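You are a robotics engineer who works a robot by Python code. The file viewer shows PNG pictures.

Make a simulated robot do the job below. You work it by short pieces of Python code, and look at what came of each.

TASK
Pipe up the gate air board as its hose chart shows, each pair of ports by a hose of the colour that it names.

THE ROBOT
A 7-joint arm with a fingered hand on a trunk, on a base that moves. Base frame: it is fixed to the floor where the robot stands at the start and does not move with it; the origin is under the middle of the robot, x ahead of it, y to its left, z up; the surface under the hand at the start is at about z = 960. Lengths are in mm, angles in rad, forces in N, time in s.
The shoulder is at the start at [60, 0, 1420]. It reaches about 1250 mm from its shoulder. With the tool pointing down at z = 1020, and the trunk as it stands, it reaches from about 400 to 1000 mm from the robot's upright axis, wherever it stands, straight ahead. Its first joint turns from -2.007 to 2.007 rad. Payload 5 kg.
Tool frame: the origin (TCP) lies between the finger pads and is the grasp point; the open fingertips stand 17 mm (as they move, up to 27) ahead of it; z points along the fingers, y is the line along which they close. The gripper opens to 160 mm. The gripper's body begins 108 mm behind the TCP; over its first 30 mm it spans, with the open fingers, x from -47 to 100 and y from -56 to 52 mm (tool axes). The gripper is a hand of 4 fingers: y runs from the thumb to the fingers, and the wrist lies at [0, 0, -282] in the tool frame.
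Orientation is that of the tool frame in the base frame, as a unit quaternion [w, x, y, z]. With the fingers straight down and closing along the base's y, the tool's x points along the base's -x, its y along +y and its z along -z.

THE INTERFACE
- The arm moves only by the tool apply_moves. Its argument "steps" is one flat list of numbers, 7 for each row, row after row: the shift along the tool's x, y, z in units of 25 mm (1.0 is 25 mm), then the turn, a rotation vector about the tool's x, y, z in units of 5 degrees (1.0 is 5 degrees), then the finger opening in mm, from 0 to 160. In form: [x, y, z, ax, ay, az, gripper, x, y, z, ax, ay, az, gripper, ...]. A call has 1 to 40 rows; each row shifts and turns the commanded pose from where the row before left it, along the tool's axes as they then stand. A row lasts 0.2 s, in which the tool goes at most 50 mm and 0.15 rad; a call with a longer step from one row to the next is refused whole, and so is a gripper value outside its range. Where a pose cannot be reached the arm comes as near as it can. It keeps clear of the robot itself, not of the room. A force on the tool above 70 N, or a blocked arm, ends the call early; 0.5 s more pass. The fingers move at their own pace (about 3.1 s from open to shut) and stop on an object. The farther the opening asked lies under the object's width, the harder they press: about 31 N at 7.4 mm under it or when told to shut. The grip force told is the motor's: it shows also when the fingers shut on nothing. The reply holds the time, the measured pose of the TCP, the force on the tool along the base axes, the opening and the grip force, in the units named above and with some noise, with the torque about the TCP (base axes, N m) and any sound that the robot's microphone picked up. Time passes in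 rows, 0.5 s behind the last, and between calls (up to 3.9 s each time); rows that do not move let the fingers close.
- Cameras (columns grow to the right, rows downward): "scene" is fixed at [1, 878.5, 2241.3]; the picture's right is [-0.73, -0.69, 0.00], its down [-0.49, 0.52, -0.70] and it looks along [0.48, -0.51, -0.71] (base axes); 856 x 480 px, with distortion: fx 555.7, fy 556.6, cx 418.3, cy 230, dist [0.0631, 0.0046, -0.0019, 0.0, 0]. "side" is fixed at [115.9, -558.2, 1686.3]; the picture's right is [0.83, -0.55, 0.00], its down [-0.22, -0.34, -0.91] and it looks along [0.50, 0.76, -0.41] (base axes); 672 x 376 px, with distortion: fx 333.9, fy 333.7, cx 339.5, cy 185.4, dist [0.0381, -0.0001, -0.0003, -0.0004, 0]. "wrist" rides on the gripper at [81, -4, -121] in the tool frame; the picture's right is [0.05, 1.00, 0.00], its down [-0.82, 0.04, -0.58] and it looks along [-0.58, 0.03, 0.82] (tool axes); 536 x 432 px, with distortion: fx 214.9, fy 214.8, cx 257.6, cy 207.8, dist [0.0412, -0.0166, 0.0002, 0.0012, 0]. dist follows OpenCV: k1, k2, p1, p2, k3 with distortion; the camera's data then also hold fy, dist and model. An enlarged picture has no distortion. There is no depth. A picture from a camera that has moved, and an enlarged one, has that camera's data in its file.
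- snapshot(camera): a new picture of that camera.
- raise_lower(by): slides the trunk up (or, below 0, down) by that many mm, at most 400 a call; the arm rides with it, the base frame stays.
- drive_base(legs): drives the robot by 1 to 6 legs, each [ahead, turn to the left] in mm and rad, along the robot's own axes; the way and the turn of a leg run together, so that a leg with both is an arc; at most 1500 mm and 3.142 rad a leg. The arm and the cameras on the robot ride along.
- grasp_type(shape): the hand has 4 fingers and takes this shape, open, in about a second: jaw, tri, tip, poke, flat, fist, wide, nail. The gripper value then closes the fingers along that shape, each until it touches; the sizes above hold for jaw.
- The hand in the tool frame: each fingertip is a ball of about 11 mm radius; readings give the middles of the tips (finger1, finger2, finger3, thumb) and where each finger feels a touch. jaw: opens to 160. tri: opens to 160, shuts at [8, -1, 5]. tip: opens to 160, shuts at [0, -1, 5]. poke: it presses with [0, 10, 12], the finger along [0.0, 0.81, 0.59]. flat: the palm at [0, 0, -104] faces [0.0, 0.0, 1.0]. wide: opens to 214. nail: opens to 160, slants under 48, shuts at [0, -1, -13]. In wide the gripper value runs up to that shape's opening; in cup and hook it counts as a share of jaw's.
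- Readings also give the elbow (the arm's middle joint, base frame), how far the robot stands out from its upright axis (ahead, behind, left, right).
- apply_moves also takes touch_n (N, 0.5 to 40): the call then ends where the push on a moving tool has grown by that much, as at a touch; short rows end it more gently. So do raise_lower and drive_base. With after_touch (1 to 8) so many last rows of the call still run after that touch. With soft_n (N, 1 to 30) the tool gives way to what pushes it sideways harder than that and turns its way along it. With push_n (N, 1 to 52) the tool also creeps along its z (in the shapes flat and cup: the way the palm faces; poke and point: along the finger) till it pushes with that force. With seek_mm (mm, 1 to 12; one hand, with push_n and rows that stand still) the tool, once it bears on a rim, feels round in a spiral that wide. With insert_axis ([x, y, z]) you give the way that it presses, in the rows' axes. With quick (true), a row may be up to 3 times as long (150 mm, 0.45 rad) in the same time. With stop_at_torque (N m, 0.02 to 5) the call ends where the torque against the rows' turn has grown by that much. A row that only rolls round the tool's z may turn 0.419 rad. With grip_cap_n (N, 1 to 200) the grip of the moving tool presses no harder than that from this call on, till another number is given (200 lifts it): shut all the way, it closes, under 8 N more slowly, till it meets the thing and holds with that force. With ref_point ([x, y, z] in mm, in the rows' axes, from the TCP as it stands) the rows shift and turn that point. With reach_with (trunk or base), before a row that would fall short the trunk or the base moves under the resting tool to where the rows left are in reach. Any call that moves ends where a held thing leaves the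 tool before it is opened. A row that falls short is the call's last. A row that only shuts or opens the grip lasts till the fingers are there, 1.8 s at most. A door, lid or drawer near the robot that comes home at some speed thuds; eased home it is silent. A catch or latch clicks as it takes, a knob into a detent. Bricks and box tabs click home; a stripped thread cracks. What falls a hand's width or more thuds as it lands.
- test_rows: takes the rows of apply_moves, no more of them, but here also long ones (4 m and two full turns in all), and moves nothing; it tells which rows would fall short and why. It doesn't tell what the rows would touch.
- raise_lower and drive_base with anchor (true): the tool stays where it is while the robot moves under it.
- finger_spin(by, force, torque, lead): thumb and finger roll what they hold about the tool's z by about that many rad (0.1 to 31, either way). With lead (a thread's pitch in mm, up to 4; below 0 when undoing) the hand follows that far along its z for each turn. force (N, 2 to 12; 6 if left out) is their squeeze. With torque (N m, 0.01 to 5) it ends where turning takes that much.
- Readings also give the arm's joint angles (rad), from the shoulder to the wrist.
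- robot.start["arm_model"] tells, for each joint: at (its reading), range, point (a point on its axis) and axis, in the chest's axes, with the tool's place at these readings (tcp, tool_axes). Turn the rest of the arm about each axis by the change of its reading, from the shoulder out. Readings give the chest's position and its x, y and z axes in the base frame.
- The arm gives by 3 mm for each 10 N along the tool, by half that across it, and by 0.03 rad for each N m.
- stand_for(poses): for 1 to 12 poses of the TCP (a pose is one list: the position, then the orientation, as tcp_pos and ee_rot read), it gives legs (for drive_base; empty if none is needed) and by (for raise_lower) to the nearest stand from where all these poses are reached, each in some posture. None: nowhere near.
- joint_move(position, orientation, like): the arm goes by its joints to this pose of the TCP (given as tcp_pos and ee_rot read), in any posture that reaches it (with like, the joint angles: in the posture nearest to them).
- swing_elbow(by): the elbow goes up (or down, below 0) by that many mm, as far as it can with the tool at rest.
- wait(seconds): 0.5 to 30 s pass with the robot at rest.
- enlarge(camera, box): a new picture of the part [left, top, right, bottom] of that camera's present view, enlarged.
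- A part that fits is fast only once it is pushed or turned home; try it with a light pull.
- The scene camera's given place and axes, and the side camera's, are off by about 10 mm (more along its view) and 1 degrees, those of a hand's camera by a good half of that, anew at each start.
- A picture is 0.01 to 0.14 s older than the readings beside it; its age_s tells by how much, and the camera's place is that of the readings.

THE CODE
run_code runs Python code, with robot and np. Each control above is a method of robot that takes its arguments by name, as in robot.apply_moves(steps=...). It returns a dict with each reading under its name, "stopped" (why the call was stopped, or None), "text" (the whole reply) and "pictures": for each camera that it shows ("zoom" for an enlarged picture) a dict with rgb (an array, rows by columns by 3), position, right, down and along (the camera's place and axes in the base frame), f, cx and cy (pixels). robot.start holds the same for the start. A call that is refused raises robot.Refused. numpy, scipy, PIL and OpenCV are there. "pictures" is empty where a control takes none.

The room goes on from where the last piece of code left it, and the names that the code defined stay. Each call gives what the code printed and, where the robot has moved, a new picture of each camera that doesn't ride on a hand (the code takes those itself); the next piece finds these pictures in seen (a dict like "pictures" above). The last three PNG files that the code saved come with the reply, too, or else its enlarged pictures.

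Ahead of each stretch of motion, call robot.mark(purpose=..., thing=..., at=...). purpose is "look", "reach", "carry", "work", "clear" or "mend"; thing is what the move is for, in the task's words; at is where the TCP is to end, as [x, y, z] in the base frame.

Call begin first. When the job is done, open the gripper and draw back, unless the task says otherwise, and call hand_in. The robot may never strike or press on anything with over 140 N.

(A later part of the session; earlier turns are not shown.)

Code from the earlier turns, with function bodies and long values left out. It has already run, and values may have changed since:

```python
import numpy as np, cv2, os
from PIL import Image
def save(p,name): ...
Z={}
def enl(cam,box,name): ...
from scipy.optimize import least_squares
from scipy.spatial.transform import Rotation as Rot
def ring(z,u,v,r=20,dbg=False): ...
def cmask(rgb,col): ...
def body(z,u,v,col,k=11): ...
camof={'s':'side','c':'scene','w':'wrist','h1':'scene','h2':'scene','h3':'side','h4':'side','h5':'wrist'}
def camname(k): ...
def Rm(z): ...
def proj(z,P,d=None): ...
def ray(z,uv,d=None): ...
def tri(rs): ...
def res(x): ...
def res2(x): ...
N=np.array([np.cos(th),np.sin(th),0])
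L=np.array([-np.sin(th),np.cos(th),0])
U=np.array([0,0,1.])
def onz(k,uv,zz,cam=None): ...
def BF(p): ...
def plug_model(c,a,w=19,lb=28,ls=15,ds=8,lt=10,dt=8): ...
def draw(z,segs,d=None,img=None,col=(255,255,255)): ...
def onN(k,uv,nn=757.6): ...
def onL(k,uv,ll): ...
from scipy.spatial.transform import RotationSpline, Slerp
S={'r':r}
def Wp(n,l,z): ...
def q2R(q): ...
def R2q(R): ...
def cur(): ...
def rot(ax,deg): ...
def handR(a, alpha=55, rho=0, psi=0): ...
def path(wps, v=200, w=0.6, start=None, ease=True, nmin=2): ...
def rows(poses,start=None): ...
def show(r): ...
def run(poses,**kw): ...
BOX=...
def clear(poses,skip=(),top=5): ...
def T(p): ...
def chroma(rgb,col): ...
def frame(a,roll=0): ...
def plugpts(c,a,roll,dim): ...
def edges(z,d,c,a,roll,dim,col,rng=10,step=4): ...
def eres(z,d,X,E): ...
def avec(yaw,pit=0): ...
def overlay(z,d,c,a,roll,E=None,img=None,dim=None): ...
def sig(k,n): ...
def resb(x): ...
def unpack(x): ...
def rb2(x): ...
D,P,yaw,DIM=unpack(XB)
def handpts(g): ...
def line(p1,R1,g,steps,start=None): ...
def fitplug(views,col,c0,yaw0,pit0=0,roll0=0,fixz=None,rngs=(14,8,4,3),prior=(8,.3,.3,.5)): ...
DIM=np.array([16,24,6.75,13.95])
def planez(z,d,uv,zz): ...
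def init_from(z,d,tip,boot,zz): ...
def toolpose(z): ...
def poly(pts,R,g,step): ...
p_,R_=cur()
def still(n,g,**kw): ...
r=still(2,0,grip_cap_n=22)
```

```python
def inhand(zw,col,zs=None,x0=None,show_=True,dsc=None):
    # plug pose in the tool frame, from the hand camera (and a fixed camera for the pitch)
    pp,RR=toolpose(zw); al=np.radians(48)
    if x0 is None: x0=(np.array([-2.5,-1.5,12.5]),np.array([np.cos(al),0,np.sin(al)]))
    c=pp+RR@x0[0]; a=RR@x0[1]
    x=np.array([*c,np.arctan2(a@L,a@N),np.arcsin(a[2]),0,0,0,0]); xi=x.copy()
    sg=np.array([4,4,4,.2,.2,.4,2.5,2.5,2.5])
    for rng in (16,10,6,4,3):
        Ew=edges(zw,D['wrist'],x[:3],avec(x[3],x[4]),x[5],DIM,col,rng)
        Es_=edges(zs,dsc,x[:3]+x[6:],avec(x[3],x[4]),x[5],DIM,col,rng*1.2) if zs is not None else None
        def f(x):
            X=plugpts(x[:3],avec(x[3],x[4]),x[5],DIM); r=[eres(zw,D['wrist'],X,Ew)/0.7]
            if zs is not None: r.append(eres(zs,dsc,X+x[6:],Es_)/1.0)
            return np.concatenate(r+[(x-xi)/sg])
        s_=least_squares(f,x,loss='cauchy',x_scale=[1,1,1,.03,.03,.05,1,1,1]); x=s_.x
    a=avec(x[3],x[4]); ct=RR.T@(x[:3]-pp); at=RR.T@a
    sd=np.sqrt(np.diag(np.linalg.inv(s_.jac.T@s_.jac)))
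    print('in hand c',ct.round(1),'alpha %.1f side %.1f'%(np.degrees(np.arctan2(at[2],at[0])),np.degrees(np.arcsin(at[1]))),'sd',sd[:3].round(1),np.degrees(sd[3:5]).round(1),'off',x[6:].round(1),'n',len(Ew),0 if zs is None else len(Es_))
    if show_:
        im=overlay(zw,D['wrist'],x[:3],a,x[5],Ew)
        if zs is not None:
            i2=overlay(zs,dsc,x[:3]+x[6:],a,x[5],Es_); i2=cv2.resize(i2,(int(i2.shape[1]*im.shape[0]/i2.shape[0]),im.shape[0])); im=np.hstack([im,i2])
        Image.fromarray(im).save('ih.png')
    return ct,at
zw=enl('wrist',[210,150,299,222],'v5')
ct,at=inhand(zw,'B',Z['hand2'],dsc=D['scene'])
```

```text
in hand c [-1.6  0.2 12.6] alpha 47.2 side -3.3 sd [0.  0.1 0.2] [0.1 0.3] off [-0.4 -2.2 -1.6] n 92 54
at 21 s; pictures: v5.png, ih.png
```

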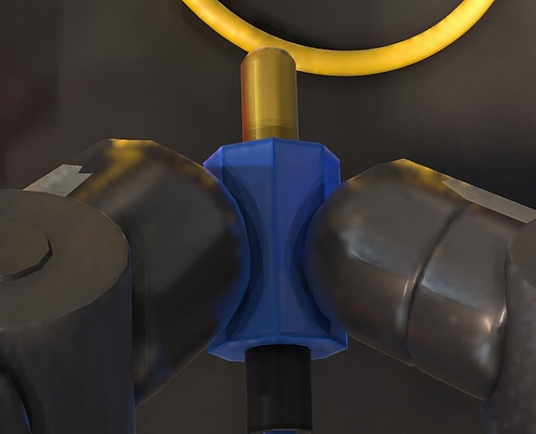

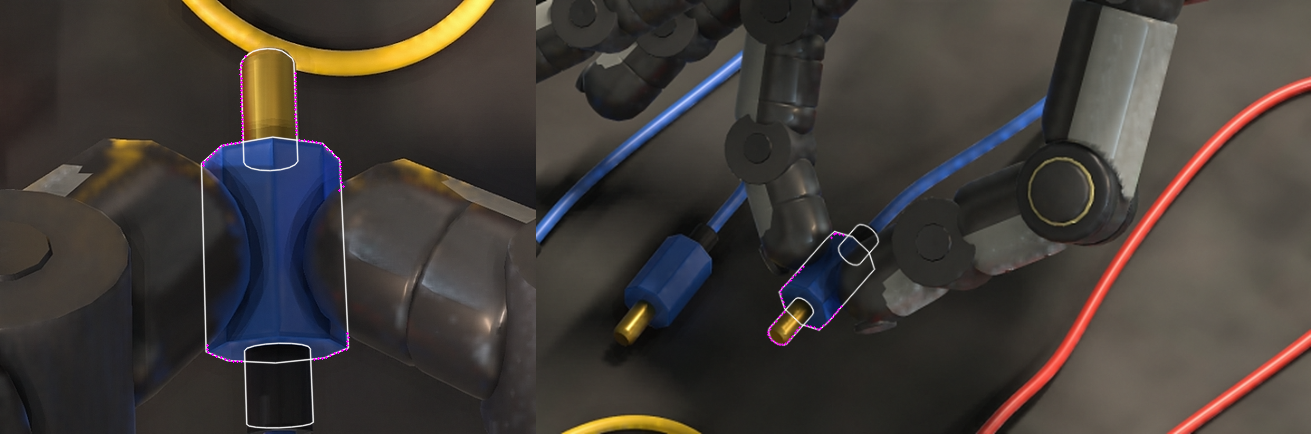

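```python
def Rins(at,phi=0,axis=None):
    # tool orientation that points the held plug along the port axis; phi lifts the spare fingers
    axis=N if axis is None else axis
    yt=np.array([0,1.,0]); yt=yt-at*(at@yt); yt/=np.linalg.norm(yt)
    rt=np.cross(axis,U); rt/=np.linalg.norm(rt)
    return rot(axis,-phi)@np.column_stack([axis,rt,np.cross(axis,rt)])@np.column_stack([at,yt,np.cross(at,yt)]).T
def tcp_for(port,gap,ct,at,R): return P[port]-gap*N-R@(ct+26*at)
SPARE=[np.array([29.5,104,1.]),np.array([-30,98,4.])]
_hp=handpts
def handpts(g):
    H=[h for h in _hp(max(g,10)) if h[0] not in('f1','f3')]
    sp=SPARE if g<12 else [np.array([30,121,-12.]),np.array([-30,121,-12.])]
    for nm,t in zip(('f1','f3'),sp):
        for s_ in np.linspace(0,1,9): H.append((nm,t*(1-s_)+np.array([t[0],42,-110])*s_,10+4*s_))
    return H
for k in BOX:
    if k in('UP','DOWN','SUP','MAIN','CYL','LIFT','DROP'): b=BOX[k]; BOX[k]=(b[0],b[1],b[2]-1,b[3]-1,b[4]+3,b[5]+3)
BOX['tray']=(365,824,-280,390,0,960)
Ri=Rins(at,-3); pre=tcp_for('S3',20,ct,at,Ri)
clear([(tcp_for('S3',-14,ct,at,Ri),Ri,0)],top=6)
p_,R_=cur(); sl=Slerp([0,1],Rot.from_matrix([R_,Ri]))
ps=path([(Wp(590,25,1075),sl(0.15).as_matrix(),0),(Wp(570,140,1125),sl(0.65).as_matrix(),0),(pre-35*N+3*U,Ri,0),(pre,Ri,0)],v=170,w=0.6); clear(ps); print(len(ps))
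r=run(ps)
def zoomat(cam,pt,half,name):
    z0=seen[cam] if cam!='wrist' else robot.snapshot(camera='wrist')['pictures']['wrist']
    uv=proj(z0,pt,D[cam]); du=(uv-[z0['cx'],z0['cy']]); k1=z0['dist'][0] if 'dist' in z0 else 0
    uv=np.array([z0['cx'],z0['cy']])+du*(1+k1*(du@du)/z0['f']**2)
    H,W_=z0['rgb'].shape[:2]; hw=half; hh=half*H/W_
    u=np.clip(uv[0],hw,W_-hw); v=np.clip(uv[1],hh,H-hh)
    camof[name]=cam
    return enl(cam,[int(u-hw),int(v-hh),int(u+hw),int(v+hh)],name)
zoomat('scene',P['S3']-25*N,36,'zs'); zoomat('side',P['S3']-25*N,28,'zd'); zoomat('wrist',P['S3']-30*N,70,'zw')
```

```text
[((4.4, 0), ('th', 'SUP')), ((5.9, 0), ('f2', 'SUP')), ((11.9, 0), ('f1', 'MAIN')), ((36.6, 0), ('cam', 'DOWN')), ((37.6, 0), ('f2', 'MAIN')), ((39.2, 0), ('f1', 'plate'))]
[((33.6, 0), ('f3', 'tray')), ((37.2, 17), ('f1', 'MAIN')), ((38.4, 17), ('th', 'SUP')), ((39.9, 17), ('f2', 'SUP')), ((45.4, 0), ('f1', 'plate'))]
18
t 23.9 stop None tcpBF [ 571.4  119.9 1122.2] F [-1.   0.4 -0.1] w 8.4 gf 9.9 q [ 0.11  0.75  0.34  2.56  2.7   0.84 -1.92]
   fingertips: [[29.6, 102.6, 1.2], [0.2, 12.3, 5.1], [-29.8, 94.1, 5.0], [0.5, -16.4, 2.9]]
   touch: [-, [-1.7, 5.2, 7.3], -, [-1.5, -6.6, 5.7]]
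   out of reach, approached as far as the arm can: row 10 (row 10: joint 4 at its end (1 is at the shoulder); short by 12.0 mm and 0.087 rad)
   joints allow a turn about the tool's z of: [5.236, -2.618]
   err [-132.5  -96.9    4.5] [-1.68 -2.52 39.43]
at 24 s; pictures: scene, side, zs.png, zd.png, zw.png
```

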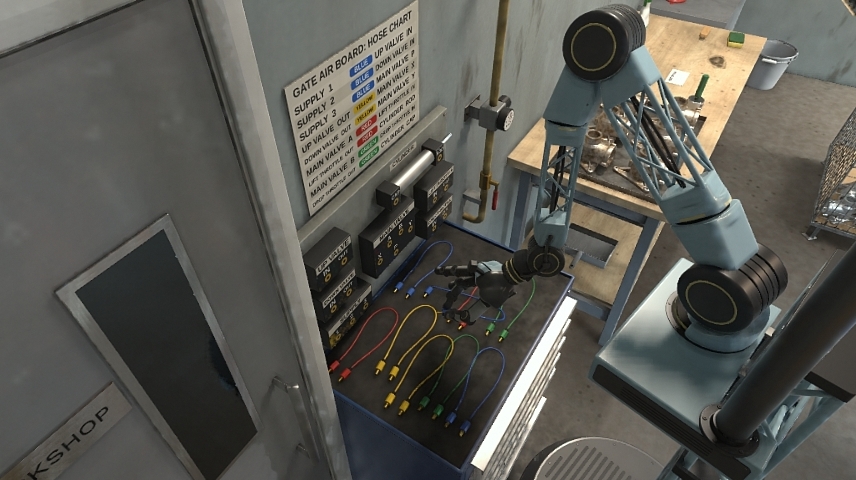

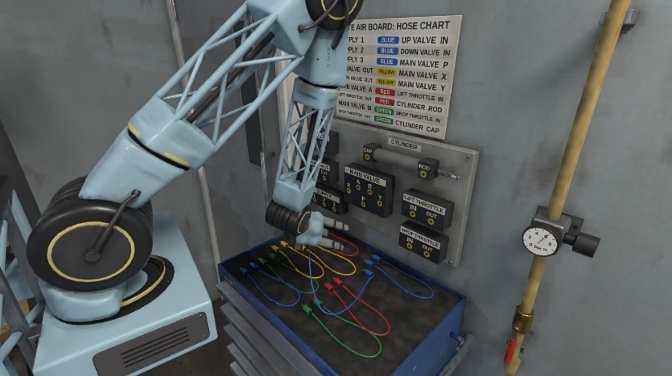

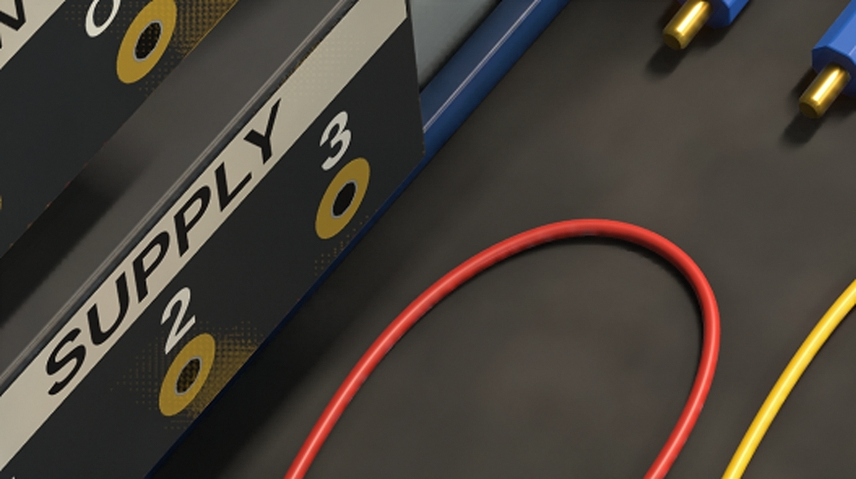

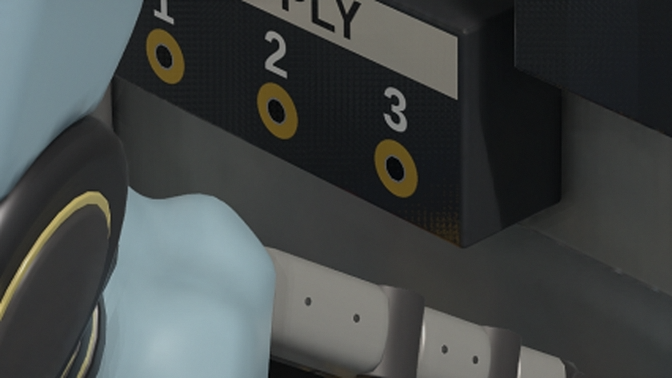

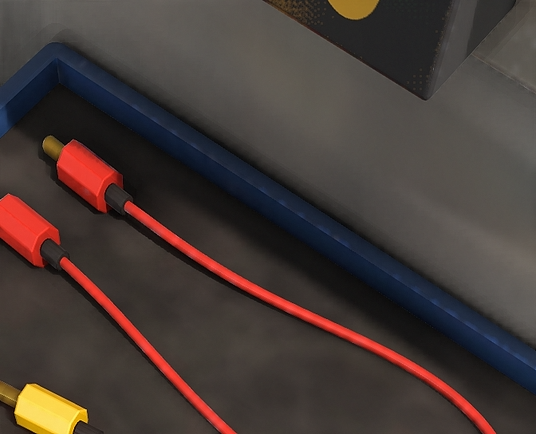

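```python
AM=robot.start['arm_model']; Q0=np.array(AM['at']); AX=np.array(AM['axis']); AX/=np.linalg.norm(AX,axis=1)[:,None]; PT=np.array(AM['point']); QR=np.array(AM['range'])
T0=np.array(AM['tcp']); RT0=np.array(AM['tool_axes']).T
def fk(q,chest):
    R=np.eye(3); t=np.zeros(3); pts=[]
    for i in range(7):
        pts.append(R@PT[i]+t+chest)
        Ri=Rot.from_rotvec(AX[i]*(q[i]-Q0[i])).as_matrix(); t=R@(PT[i]-Ri@PT[i])+t; R=R@Ri
    return R@T0+t+chest,R@RT0,pts
def ik(p,R,q0,chest,wq=0.3):
    def f(q):
        a,B,_=fk(q,chest); return np.concatenate([(a-p)/2,Rot.from_matrix(B@R.T).as_rotvec()*150,[wq*10*q[2]],0.05*(q-q0)])
    s_=least_squares(f,np.clip(q0,QR[:,0]+1e-3,QR[:,1]-1e-3),bounds=(QR[:,0],QR[:,1])); return s_.x,np.linalg.norm(s_.fun[:6])
q=np.array(r['joint angles']); ch=np.array(r['chest position']); a_,B_,pts=fk(q,ch); print(a_,r['tcp_pos'],np.linalg.norm(pts[5]-pts[1]),r['trunk travel left (down, up)'])
for dz in (0,120,200):
    c2=ch+dz*U; print('dz',dz)
    for n in ['S1','S3','TO','P','DI','LO','UI','CAP','ROD']:
        o=[]
        for gap in (-14,70):
            qq,e=ik(tcp_for(n,gap,ct,at,Ri),Ri,np.array([0,.7,0,2.2,0,-.6,1.3]),c2); o.append(str(qq.round(2))+' %.1f'%e)
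        print(n,*o)
    for nm,pp,aa in [('B1b',Wp(419,290,980),L),('G2b',Wp(457,10,980),L),('Y1a',Wp(680,270,980),L),('fwd',Wp(560,50,980),N),('fwd',Wp(450,50,980),N),('rt',Wp(600,50,980),-L)]:
        qq,e=ik(pp,handR(aa,48,3.5),np.array([0,1,0,2.,-1.5*aa@L,-.8,1.5]),c2); print(nm,qq.round(2),round(e,1))
zoomat('scene',Wp(640,0,970),70,'zs')
```

```text
[ 536.01557832  229.72638133 1121.22459081] [536.9, 229.4, 1122.2] 359.87690467636236 [-775.0, 215.0]
dz 0
S1 [-0.82  0.81  0.    2.    0.9  -0.58  1.29] 0.0 [-0.92  0.76  0.    2.16  0.89 -0.67  1.42] 0.0
S3 [-0.65  0.77  0.    2.14  0.59 -0.62  1.47] 0.0 [-0.73  0.73  0.    2.32  0.6  -0.74  1.57] 0.0
TO [ 0.13  0.75  0.    2.21 -0.38 -0.65  1.73] 0.0 [ 0.19  0.72  0.    2.39 -0.39 -0.79  1.66] 0.0
P [-0.39  0.59  0.    2.28  0.28 -0.55  1.54] 0.0 [-0.43  0.52  0.    2.47  0.28 -0.68  1.59] 0.0
DI [-0.82  0.61  0.    2.03  1.15 -0.49  1.01] 0.0 [-0.91  0.54  0.    2.2   1.12 -0.57  1.14] 0.0
LO [ 0.13  0.52  0.    2.24 -0.52 -0.47  1.9 ] 0.0 [ 0.19  0.45  0.    2.43 -0.52 -0.58  1.82] 0.0
UI [-0.82  0.44  0.    2.    1.54 -0.45  0.57] 0.0 [-0.91  0.34  0.    2.17  1.48 -0.51  0.71] 0.0
CAP [-0.37  0.26 -0.    2.24  0.65 -0.21  1.12] 0.0 [-0.4   0.13  0.    2.43  0.61 -0.27  1.2 ] 0.0
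ROD [ 0.05  0.27  0.    2.22 -0.84 -0.23  2.31] 0.0 [ 0.1   0.14  0.    2.41 -0.8  -0.3   2.22] 0.0
B1b [-0.46  1.07  0.    2.38 -1.03 -0.97  1.13] 0.0
G2b [ 0.26  1.05 -0.    2.24 -1.84 -0.79  1.3 ] 0.0
Y1a [-0.31  1.1   0.    1.8  -1.61 -0.82  1.81] 0.0
fwd [-0.44  1.12  0.    2.49  0.23 -1.29  1.63] 0.0
fwd [-0.63  1.31  0.01  2.57  0.4  -1.54  1.8 ] 18.2
rt [-0.65  1.1   0.    1.8   2.24 -0.97  1.24] 0.0
dz 120
S1 [-0.82  1.04  0.    1.91  0.76 -0.68  1.46] 0.0 [-0.91  1.01  0.    2.07  0.76 -0.78  1.59] 0.0
S3 [-0.65  1.02  0.    2.05  0.5  -0.75  1.59] 0.0 [-0.73  1.    0.    2.22  0.51 -0.89  1.69] 0.0
TO [ 0.13  1.01  0.    2.11 -0.32 -0.8   1.65] 0.0 [ 0.19  1.    0.    2.29 -0.34 -0.96  1.57] 0.0
P [-0.39  0.85  0.    2.22  0.21 -0.75  1.62] 0.0 [-0.43  0.83  0.    2.4   0.22 -0.91  1.67] 0.0
DI [-0.82  0.83  0.    2.    0.88 -0.59  1.31] 0.0 [-0.91  0.78  0.    2.16  0.87 -0.69  1.44] 0.0
LO [ 0.13  0.77  0.    2.2  -0.38 -0.67  1.72] 0.0 [ 0.19  0.74  0.    2.39 -0.38 -0.81  1.65] 0.0
UI [-0.82  0.63  0.    2.03  1.12 -0.5   1.04] 0.0 [-0.91  0.56  0.    2.2   1.09 -0.58  1.17] 0.0
CAP [-0.37  0.48  0.    2.28  0.3  -0.46  1.5 ] 0.0 [-0.4   0.4   0.    2.48  0.29 -0.57  1.54] 0.0
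ROD [ 0.05  0.49  0.    2.27 -0.41 -0.45  1.85] 0.0 [ 0.1   0.41  0.    2.46 -0.4  -0.56  1.79] 0.0
B1b [-0.46  1.34  0.    2.19 -0.99 -1.01  1.05] 0.0
G2b [ 0.26  1.31 -0.    2.06 -1.75 -0.77  1.18] 0.0
Y1a [-0.31  1.33  0.    1.64 -1.55 -0.82  1.71] 0.0
fwd [-0.44  1.39  0.    2.29  0.23 -1.36  1.64] 0.0
fwd [-0.58  1.53  0.    2.42  0.32 -1.6   1.8 ] 0.0
rt [-0.65  1.33  0.    1.64  2.2  -0.93  1.3 ] 0.0
dz 200
S1 [-0.82  1.2   0.    1.82  0.71 -0.72  1.53] 0.0 [-0.91  1.18  0.    1.97  0.72 -0.83  1.65] 0.0
S3 [-0.65  1.18  0.    1.95  0.47 -0.81  1.64] 0.0 [-0.73  1.18  0.    2.11  0.48 -0.95  1.74] 0.0
TO [ 0.13  1.18  0.    2.01 -0.3  -0.87  1.62] 0.0 [ 0.19  1.18  0.    2.18 -0.32 -1.03  1.55] 0.0
P [-0.39  1.02  0.    2.14  0.19 -0.85  1.65] 0.0 [-0.43  1.03  0.    2.32  0.2  -1.02  1.7 ] 0.0
DI [-0.82  0.99  0.    1.94  0.78 -0.66  1.43] 0.0 [-0.91  0.95  0.    2.1   0.78 -0.76  1.56] 0.0
LO [ 0.13  0.95  0.    2.14 -0.33 -0.77  1.67] 0.0 [ 0.19  0.93  0.    2.32 -0.35 -0.93  1.59] 0.0
UI [-0.82  0.78  0.    2.01  0.93 -0.57  1.25] 0.0 [-0.91  0.72  0.    2.18  0.92 -0.66  1.38] 0.0
CAP [-0.37  0.65  0.    2.27  0.23 -0.61  1.58] 0.0 [-0.4   0.61  0.    2.46  0.23 -0.75  1.62] 0.0
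ROD [ 0.05  0.66  0.    2.25 -0.31 -0.6   1.74] 0.0 [ 0.1   0.61  0.    2.44 -0.32 -0.74  1.68] 0.0
B1b [-0.46  1.51  0.    2.04 -0.98 -1.02  1.04] 0.0
G2b [ 0.26  1.47 -0.    1.92 -1.74 -0.77  1.16] 0.0
Y1a [-0.31  1.49  0.    1.5  -1.54 -0.82  1.69] 0.0
fwd [-0.44  1.55  0.    2.13  0.23 -1.36  1.64] 0.0
fwd [-0.58  1.68  0.    2.25  0.32 -1.58  1.79] 0.0
rt [-0.65  1.49  0.    1.49  2.19 -0.92  1.32] 0.0
at 24 s; pictures: zs.png
```

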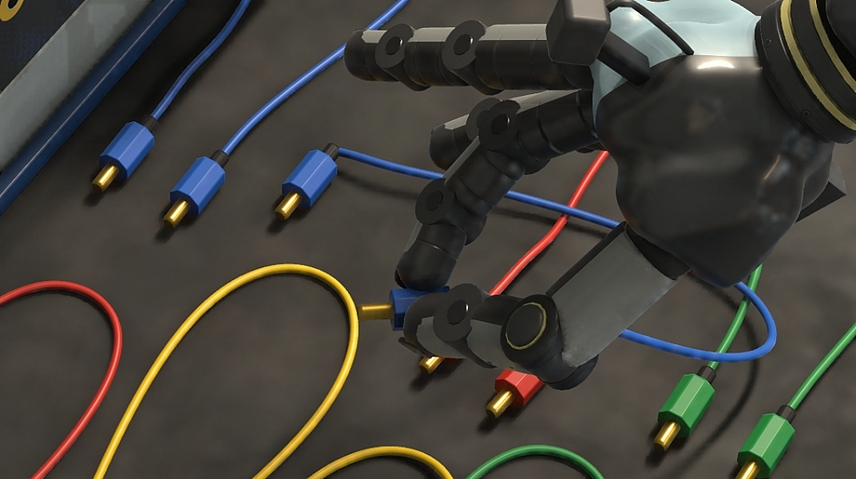

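```python
robot.mark(purpose='mend',thing='blue hose: lift to a better arm posture and draw its twin plug away from the board',at=[420,90,1300])
r=robot.raise_lower(by=190); S['r']=r; show(r)
p_,R_=cur(); ch=np.array(r['chest position']); print(ch)
ax=np.cross(R_[:,2],-U); Rv=rot(ax,36)@R_
tgt=Wp(445,15,1290)
ps=path([(tgt,Rv,0)],v=170,w=0.6)
print(robot.test_rows(steps=rows(ps))['text'])
boot=tgt+Rv@(ct-21*at); print(BF(boot),np.linalg.norm(boot-Wp(705,-23,968)),BF(Rv@at),BF(Rv[:,2]))
```

```text
t 27.1 stop None tcpBF [ 571.6  119.3 1312.7] F [ 0.  -0.3  0.2] w 8.5 gf 9.7 q [ 0.12  0.74  0.35  2.56  2.7   0.83 -1.92]
   fingertips: [[29.2, 106.3, 0.2], [0.2, 12.3, 5.1], [-29.8, 94.1, 5.0], [0.5, -16.8, 4.0]]
   touch: [-, [-1.9, 5.4, 7.4], -, [-2.7, -8.7, 7.1]]
[-7.0000e-01  1.2000e+00  1.6086e+03]
would fall short: row 1, 2, 3, 4, 6 (row 1: joint 4 at its end (1 is at the shoulder); short by 6.0 mm and 0.017 rad; the last pose is in reach with the trunk moved by -200.0 mm; with reach_with the robot looks for a place from which the rows are in reach)
fingertips at the last pose, as now bent (base frame): [[530.0, 52.0, 1296.0], [442.0, 95.0, 1284.0], [482.0, 18.0, 1278.0], [420.0, 115.0, 1285.0]]
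[ 432.8    4.4 1289.3] 421.9914781438862 [ 0.6  0.5 -0.6] [ 0.2  0.1 -1. ]
at 27 s; pictures: scene, side
```

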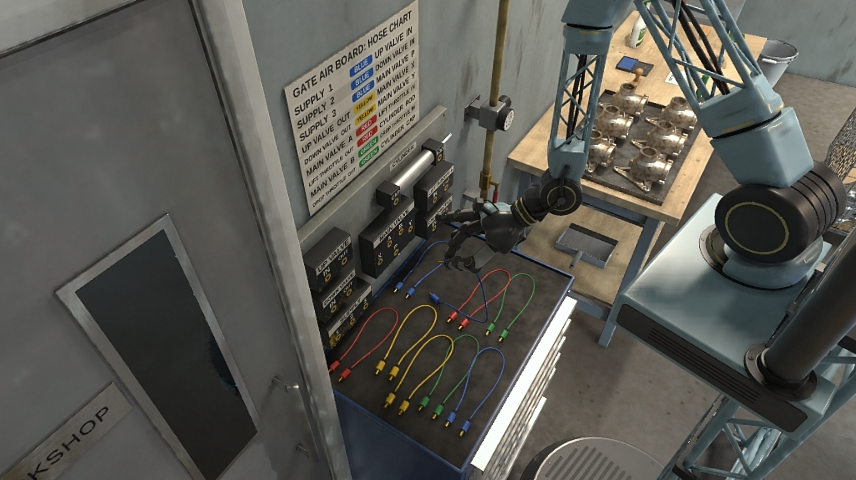

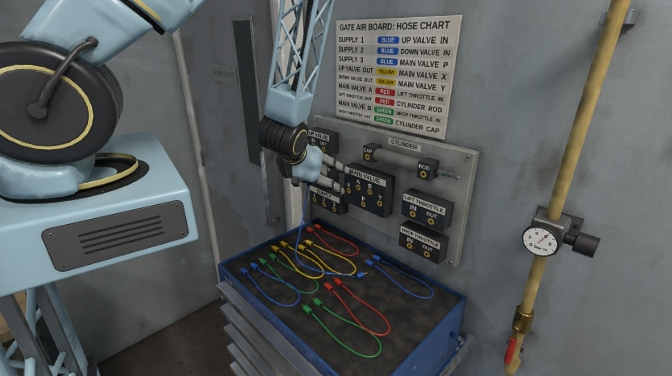

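```python
zs=zoomat('scene',Wp(660,0,970),50,'zs'); zd=zoomat('side',Wp(640,20,1050),70,'zd')
qn=np.array(r['joint angles']); pre=tcp_for('S3',45,ct,at,Ri)+5*U
qq,e=ik(pre,Ri,np.array([-.7,1.18,0,2.1,.5,-.9,1.7]),ch); print(qq.round(2),e)
tr=[fk(qn+(qq-qn)*s_,ch) for s_ in np.linspace(0,1,11)]
for a_,B_,pts in tr: print(BF(a_),BF(B_@at),BF(pts[5]))
clear([(a_,B_,0) for a_,B_,_ in tr])
```

```text
[-0.7   1.14  0.    2.09  0.48 -0.9   1.7 ] 8.196919432480531e-07
[ 570.3  121.4 1311.2] [0.8 0.6 0. ] [ 400.7   -4.  1498.1]
[ 523.9  168.  1271.4] [ 0.7  0.7 -0.1] [ 416.2   14.  1481.4]
[ 474.9  186.7 1232. ] [ 0.7  0.7 -0.3] [ 430.    33.4 1464.1]
[ 435.5  179.6 1194.1] [ 0.6  0.6 -0.5] [ 441.9   54.  1446.3]
[ 415.6  153.8 1159.7] [ 0.5  0.5 -0.7] [ 452.    75.6 1428. ]
[ 421.4  120.4 1131.1] [ 0.5  0.3 -0.8] [ 460.2   98.1 1409.3]
[ 453.4   92.2 1110.4] [ 0.6  0.1 -0.8] [ 466.5  121.3 1390.4]
[ 506.6   81.3 1099.2] [ 0.8 -0.  -0.7] [ 470.8  145.  1371.4]
[ 570.9   96.8 1098. ] [ 0.9 -0.1 -0.5] [ 473.3  169.2 1352.3]
[ 632.9  142.7 1106.4] [ 1.  -0.  -0.2] [ 473.8  193.6 1333.3]
[ 678.9  216.7 1122.7] [ 1. -0. -0.] [ 472.5  218.4 1314.5]
[((57.5, 10), ('f1', 'MAIN')), ((63.4, 10), ('th', 'SUP')), ((64.9, 10), ('f2', 'SUP')), ((82.8, 10), ('f2', 'MAIN')), ((90.2, 10), ('f1', 'SUP'))]
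at 28 s; pictures: zs.png, zd.png
```

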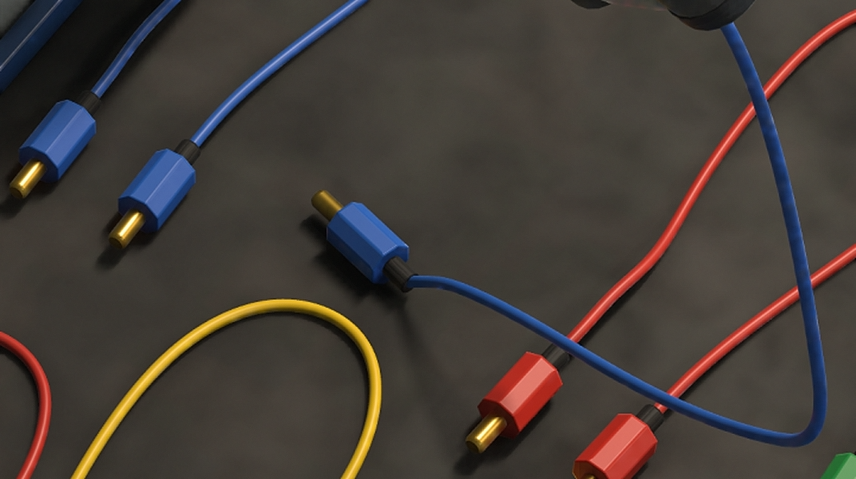

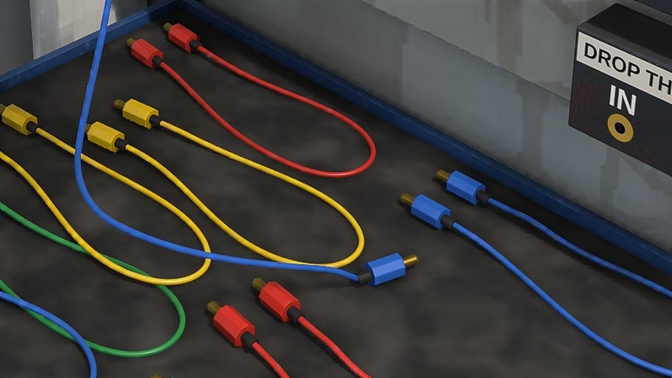

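```python
robot.mark(purpose='carry',thing='plug of a blue hose, to SUPPLY 3',at=tcp_for('S3',-14,ct,at,Ri).round().tolist())
pre=tcp_for('S3',25,ct,at,Ri)
qq,e=ik(pre,Ri,qq,ch)
r=robot.joint_move(position=pre.tolist(),orientation=[float(v) for v in R2q(Ri)],like=qq.tolist()); S['r']=r; show(r)
zs=zoomat('scene',P['S3']-25*N,36,'zs'); zd=zoomat('side',P['S3']-25*N,28,'zd'); zw=zoomat('wrist',P['S3']-25*N,60,'zw')
```

```text
Traceback (most recent call last):
  File "code37", line 5, in <module>
    r=robot.joint_move(position=pre.tolist(),orientation=[float(v) for v in R2q(Ri)],like=qq.tolist()); S['r']=r; show(r)
Refused: it found no way there; nothing moved
at 28 s; pictures: scene, side
```

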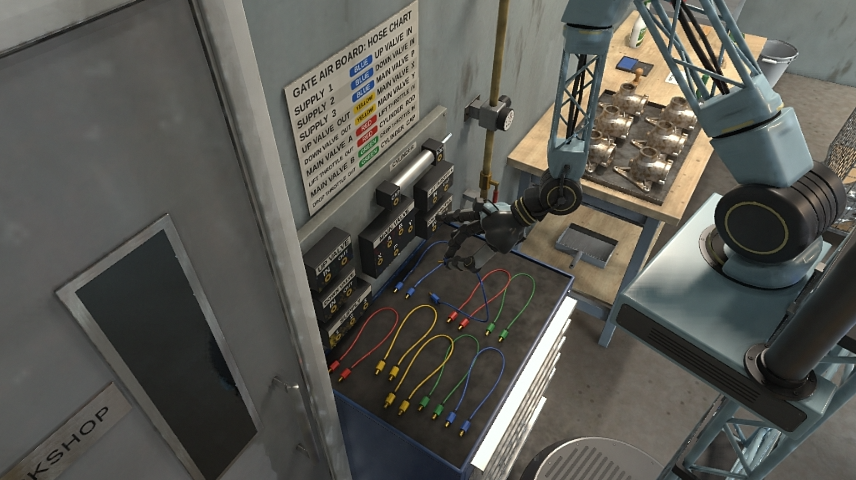

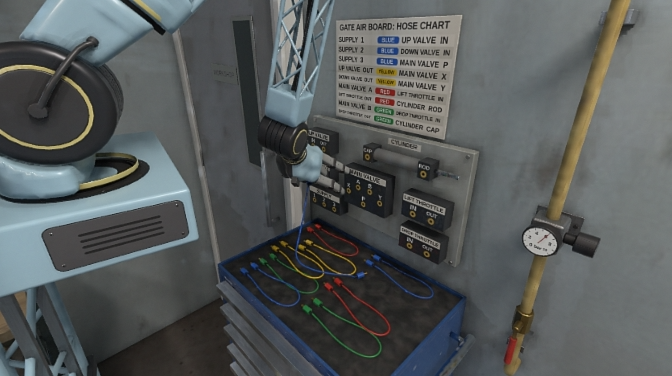

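```python
def dev(qa,qb):
    tr=[fk(qa+(qb-qa)*s_,ch) for s_ in np.linspace(0,1,21)]; A,B=tr[0][0],tr[-1][0]; d=[]
    for a_,_,_ in tr:
        t=np.clip((a_-A)@(B-A)/((B-A)@(B-A)),0,1); d.append(np.linalg.norm(a_-A-t*(B-A)))
    return max(d),min(A[2],B[2])-min(t[0][2] for t in tr),tr
Rm_=rot(L,27)@Ri
pm=Wp(590,190,1130)
qm,e=ik(pm,Rm_,qq,ch); d,sk,tr=dev(qn,qm); print(qm.round(2),e,d,sk,BF(Rm_@at)); clear([(a_,B_,0) for a_,B_,_ in tr])
print([BF(t[0]).round().tolist() for t in tr[::4]])
if d<185 and sk<45:
    r=robot.joint_move(position=pm.tolist(),orientation=[float(v) for v in R2q(Rm_)],like=qm.tolist()); S['r']=r; show(r)
    ps=path([(pre-25*N+2*U,Ri,0),(pre,Ri,0)],v=150,w=0.5); clear(ps)
    t=robot.test_rows(steps=rows(ps))['text']; print(t.split('\n')[0])
    if t.startswith('every') and r['joint angles'][5]<0:
        r=run(ps)
        zs=zoomat('scene',P['S3']-25*N,36,'zs'); zd=zoomat('side',P['S3']-25*N,28,'zd'); zw=zoomat('wrist',P['S3']-25*N,60,'zw')
```

```text
[-0.63  0.97  0.    2.17  0.45 -0.35  1.63] 1.537010254683879e-05 160.01737323300142 2.108008701537983 [ 0.9 -0.  -0.5]
[((99.5, 0), ('f1', 'CYL')), ((106.6, 0), ('f1', 'MAIN')), ((112.2, 20), ('cam', 'MAIN')), ((119.3, 20), ('cam', 'DOWN')), ((124.3, 20), ('cam', 'UP'))]
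[[570.0, 121.0, 1311.0], [496.0, 197.0, 1262.0], [434.0, 197.0, 1208.0], [432.0, 158.0, 1160.0], [498.0, 140.0, 1132.0], [590.0, 190.0, 1130.0]]
Traceback (most recent call last):
  File "code38", line 12, in <module>
    r=robot.joint_move(position=pm.tolist(),orientation=[float(v) for v in R2q(Rm_)],like=qm.tolist()); S['r']=r; show(r)
Refused: it found no way there; nothing moved
at 28 s; pictures: scene, side
```

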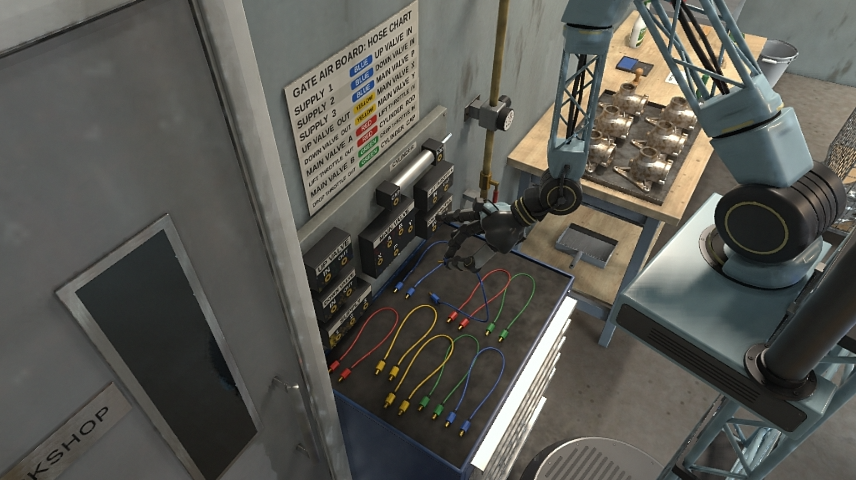

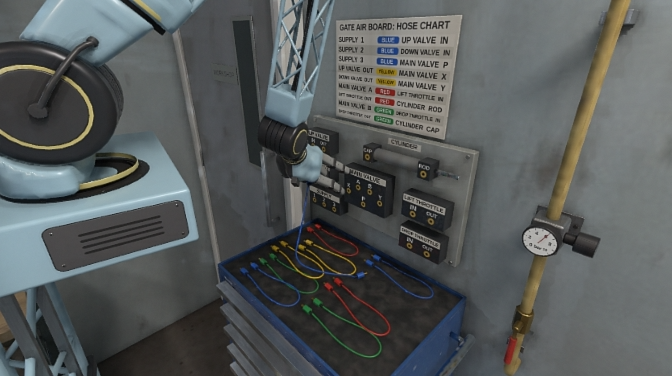

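```python
p_,R_=cur()
ps=path([(pre-40*N+40*U,Ri,0),(pre,Ri,0)],v=150,w=0.5)
print(robot.test_rows(steps=rows(ps))['text'])
# through the straight wrist
for j6 in (0.25,0.0):
    qs=np.array([-0.45,0.85,0.0,2.15,2.2,j6,-0.6]); a_,B_,pts=fk(qs,ch); print(BF(a_),BF(B_@at),BF(pts[5]))
    ps=path([(a_,B_,0)],v=150,w=0.5); print(robot.test_rows(steps=rows(ps))['text'].split('\n')[0])
    ps=path([(a_,B_,0),(pm,Rm_,0),(pre,Ri,0)],v=150,w=0.5); t=robot.test_rows(steps=rows(ps)); print(len(ps),t['text'].split('\n')[0],[k for k in t])
```

```text
would fall short: row 12 (row 12: the arm would meet the robot's body; short by 5.0 mm and 0.0 rad; another posture of the arm reaches the last pose; with reach_with the robot looks for a place from which the rows are in reach)
fingertips at the last pose, as now bent (base frame): [[677.0, 246.0, 1133.0], [648.0, 338.0, 1113.0], [638.0, 256.0, 1087.0], [643.0, 367.0, 1115.0]]
[ 615.9  191.7 1191.1] [ 0.8  0.4 -0.5] [ 553.4  117.3 1455.6]
every row is in reach
19 every row is in reach ['stopped', 'text', 'every row is in reach', 'fingertips at the last pose, as now bent (base frame)', 'pictures']
[ 591.9  127.3 1176.7] [ 0.7  0.2 -0.6] [ 553.4  117.3 1455.6]
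every row is in reach
20 every row is in reach ['stopped', 'text', 'every row is in reach', 'fingertips at the last pose, as now bent (base frame)', 'pictures']
at 28 s; pictures: scene, side
```

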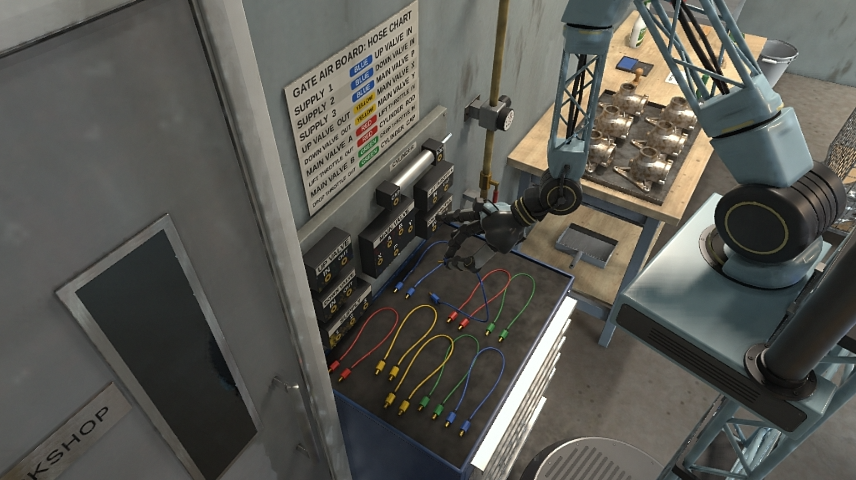

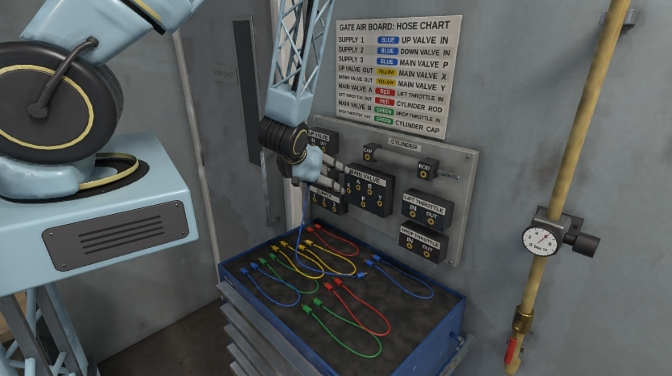

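```python
qs=np.array([-0.45,0.85,0.0,2.2,2.2,0.15,-0.6]); a_,B_,pts=fk(qs,ch)
ps=path([(a_,B_,0)],v=170,w=0.55); clear(ps)
r=run(ps); qn=np.array(r['joint angles']); ch=np.array(r['chest position'])
Rm_=rot(L,18)@Ri; pm=Wp(635,195,1128)
qm,e=ik(pm,Rm_,qq,ch); d,sk,tr=dev(qn,qm); print(qm.round(2),d,sk); clear([(a_,B_,0) for a_,B_,_ in tr])
try:
    r=robot.joint_move(position=pm.tolist(),orientation=[float(v) for v in R2q(Rm_)],like=qm.tolist()); S['r']=r; show(r)
except robot.Refused as ex: print('refused',ex)
```

```text
[((98.8, 0), ('f1', 'CYL')), ((101.0, 1), ('f1', 'MAIN')), ((104.6, 8), ('cam', 'MAIN')), ((125.9, 8), ('cam', 'CYL')), ((125.9, 8), ('cam', 'UP'))]
t 30.5 stop stopped in row 9: the held thing left the tool; the commanded pose is now the measured one tcpBF [ 569.9  147.7 1204.2] F [-0.4 -0.4  1.8] w 0.0 gf 4.5 q [-0.32  0.8   0.12  2.3   2.84  0.27 -1.38]
   fingertips: [[29.8, 124.0, -14.6], [1.2, 7.9, 5.4], [-30.2, 123.4, -14.4], [0.5, -12.5, 4.4]]
   joints allow a turn about the tool's z of: [4.363, -3.142]
   heard: thud
   stopped in row 9: the held thing left the tool; the commanded pose is now the measured one
   err [-1.6 -9.5 28.6] [ 3.75 -6.96  3.41]
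[-0.64  1.02  0.    2.13  0.45 -0.51  1.64] 87.44867579548138 0.41148388294118377
[((91.7, 20), ('cam', 'MAIN')), ((96.0, 20), ('f1', 'MAIN')), ((97.0, 20), ('cam', 'DOWN')), ((102.0, 20), ('cam', 'UP')), ((108.2, 20), ('th', 'SUP'))]
t 36.7 stop None tcpBF [ 634.4  195.8 1127.9] F [-0.4 -0.1 -0.3] w 0.0 gf 22.2 q [-0.63  1.01  0.01  2.13  0.46 -0.52  1.63]
   fingertips: [[30.1, 94.3, 3.6], [0.1, 5.9, 5.9], [-29.4, 94.1, 5.3], [0.9, -9.7, 2.9]]
at 37 s; pictures: scene, side
```

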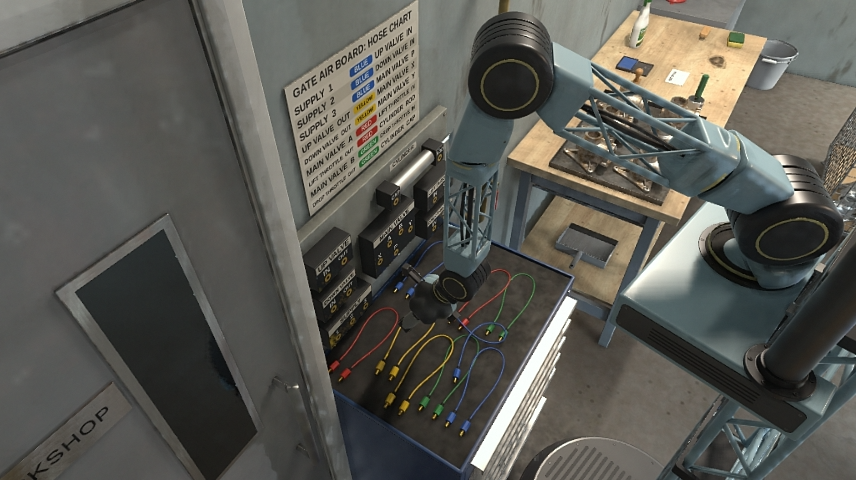

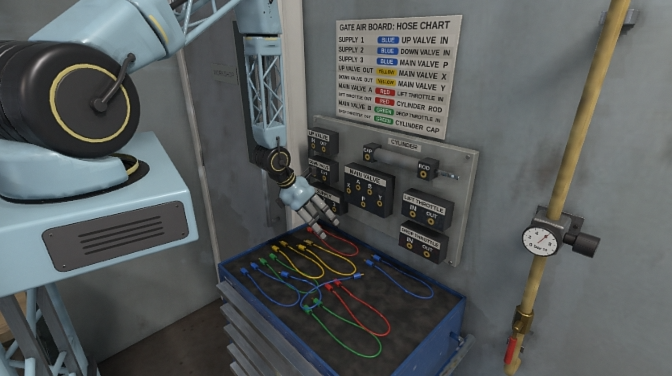

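```python
enl('scene',[370,250,540,420],'zs'); enl('side',[225,225,405,345],'zd')
z=robot.snapshot(camera='wrist')['pictures']['wrist']; save(z,'w.png')
```

```text
at 37 s; pictures: zs.png, zd.png, w.png
```

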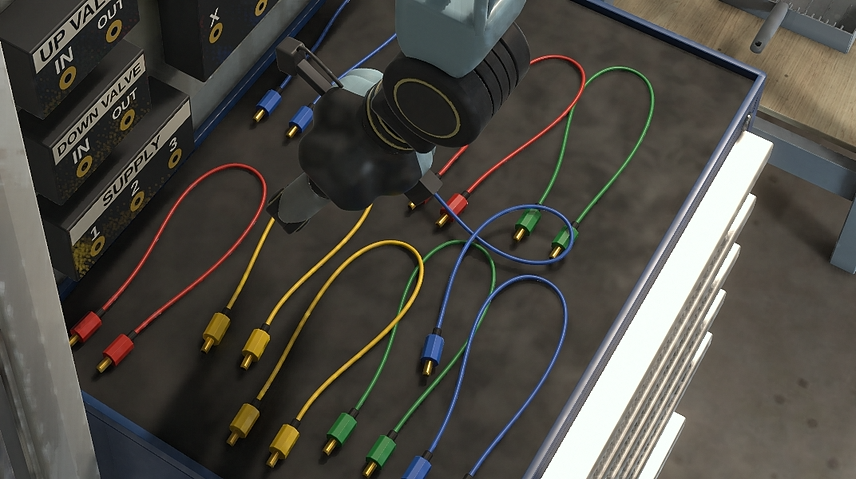

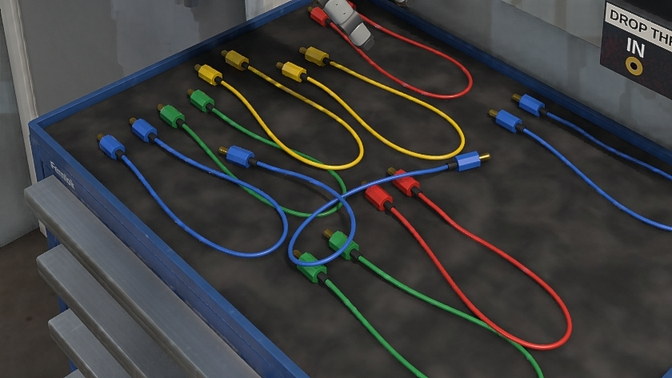

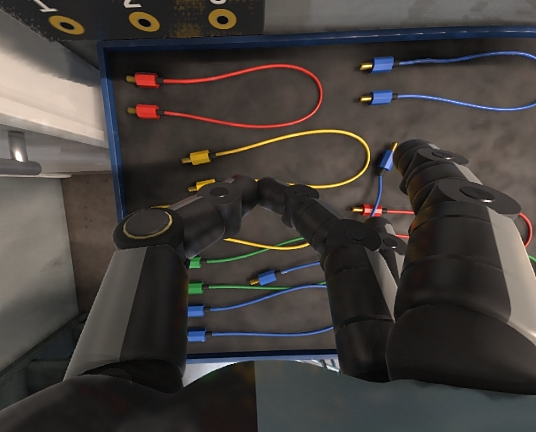

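```python
robot.mark(purpose='mend',thing='plug of the blue hose, grip anew with the nails',at=[670,155,985])
r=robot.grasp_type(shape='nail'); S['r']=r; S['g']=160; show(r)
r=still(1,24,grip_cap_n=30)
p_,R_=cur()
zoomat('scene',p_,45,'zs'); zoomat('side',p_,35,'zd'); enl('wrist',[170,130,370,290],'zw')
```

```text
t 37.6 stop None tcpBF [ 634.4  195.4 1127.8] F [ 0.2 -0.1  0.4] w 159.5 gf 0.1 q [-0.63  1.02  0.01  2.13  0.46 -0.52  1.63]
   fingertips: [[30.6, 125.3, -15.0], [-0.4, 85.5, 7.8], [-29.7, 123.4, -14.0], [-0.2, -84.3, 7.5]]
t 40.8 stop None tcpBF [ 634.5  195.4 1127.8] F [-1.2  0.  -0.6] w 25.3 gf 0.0 q [-0.63  1.02  0.01  2.13  0.46 -0.52  1.63]
   mean force: [0.04, -0.13, 0.1]
   fingertips: [[30.6, 125.3, -15.0], [-0.6, 22.3, -11.0], [-29.7, 125.4, -15.6], [-0.3, -27.5, -13.7]]
   joints allow a turn about the tool's z of: [2.793, -4.712]
at 41 s; pictures: scene, side, zs.png, zd.png, zw.png
```

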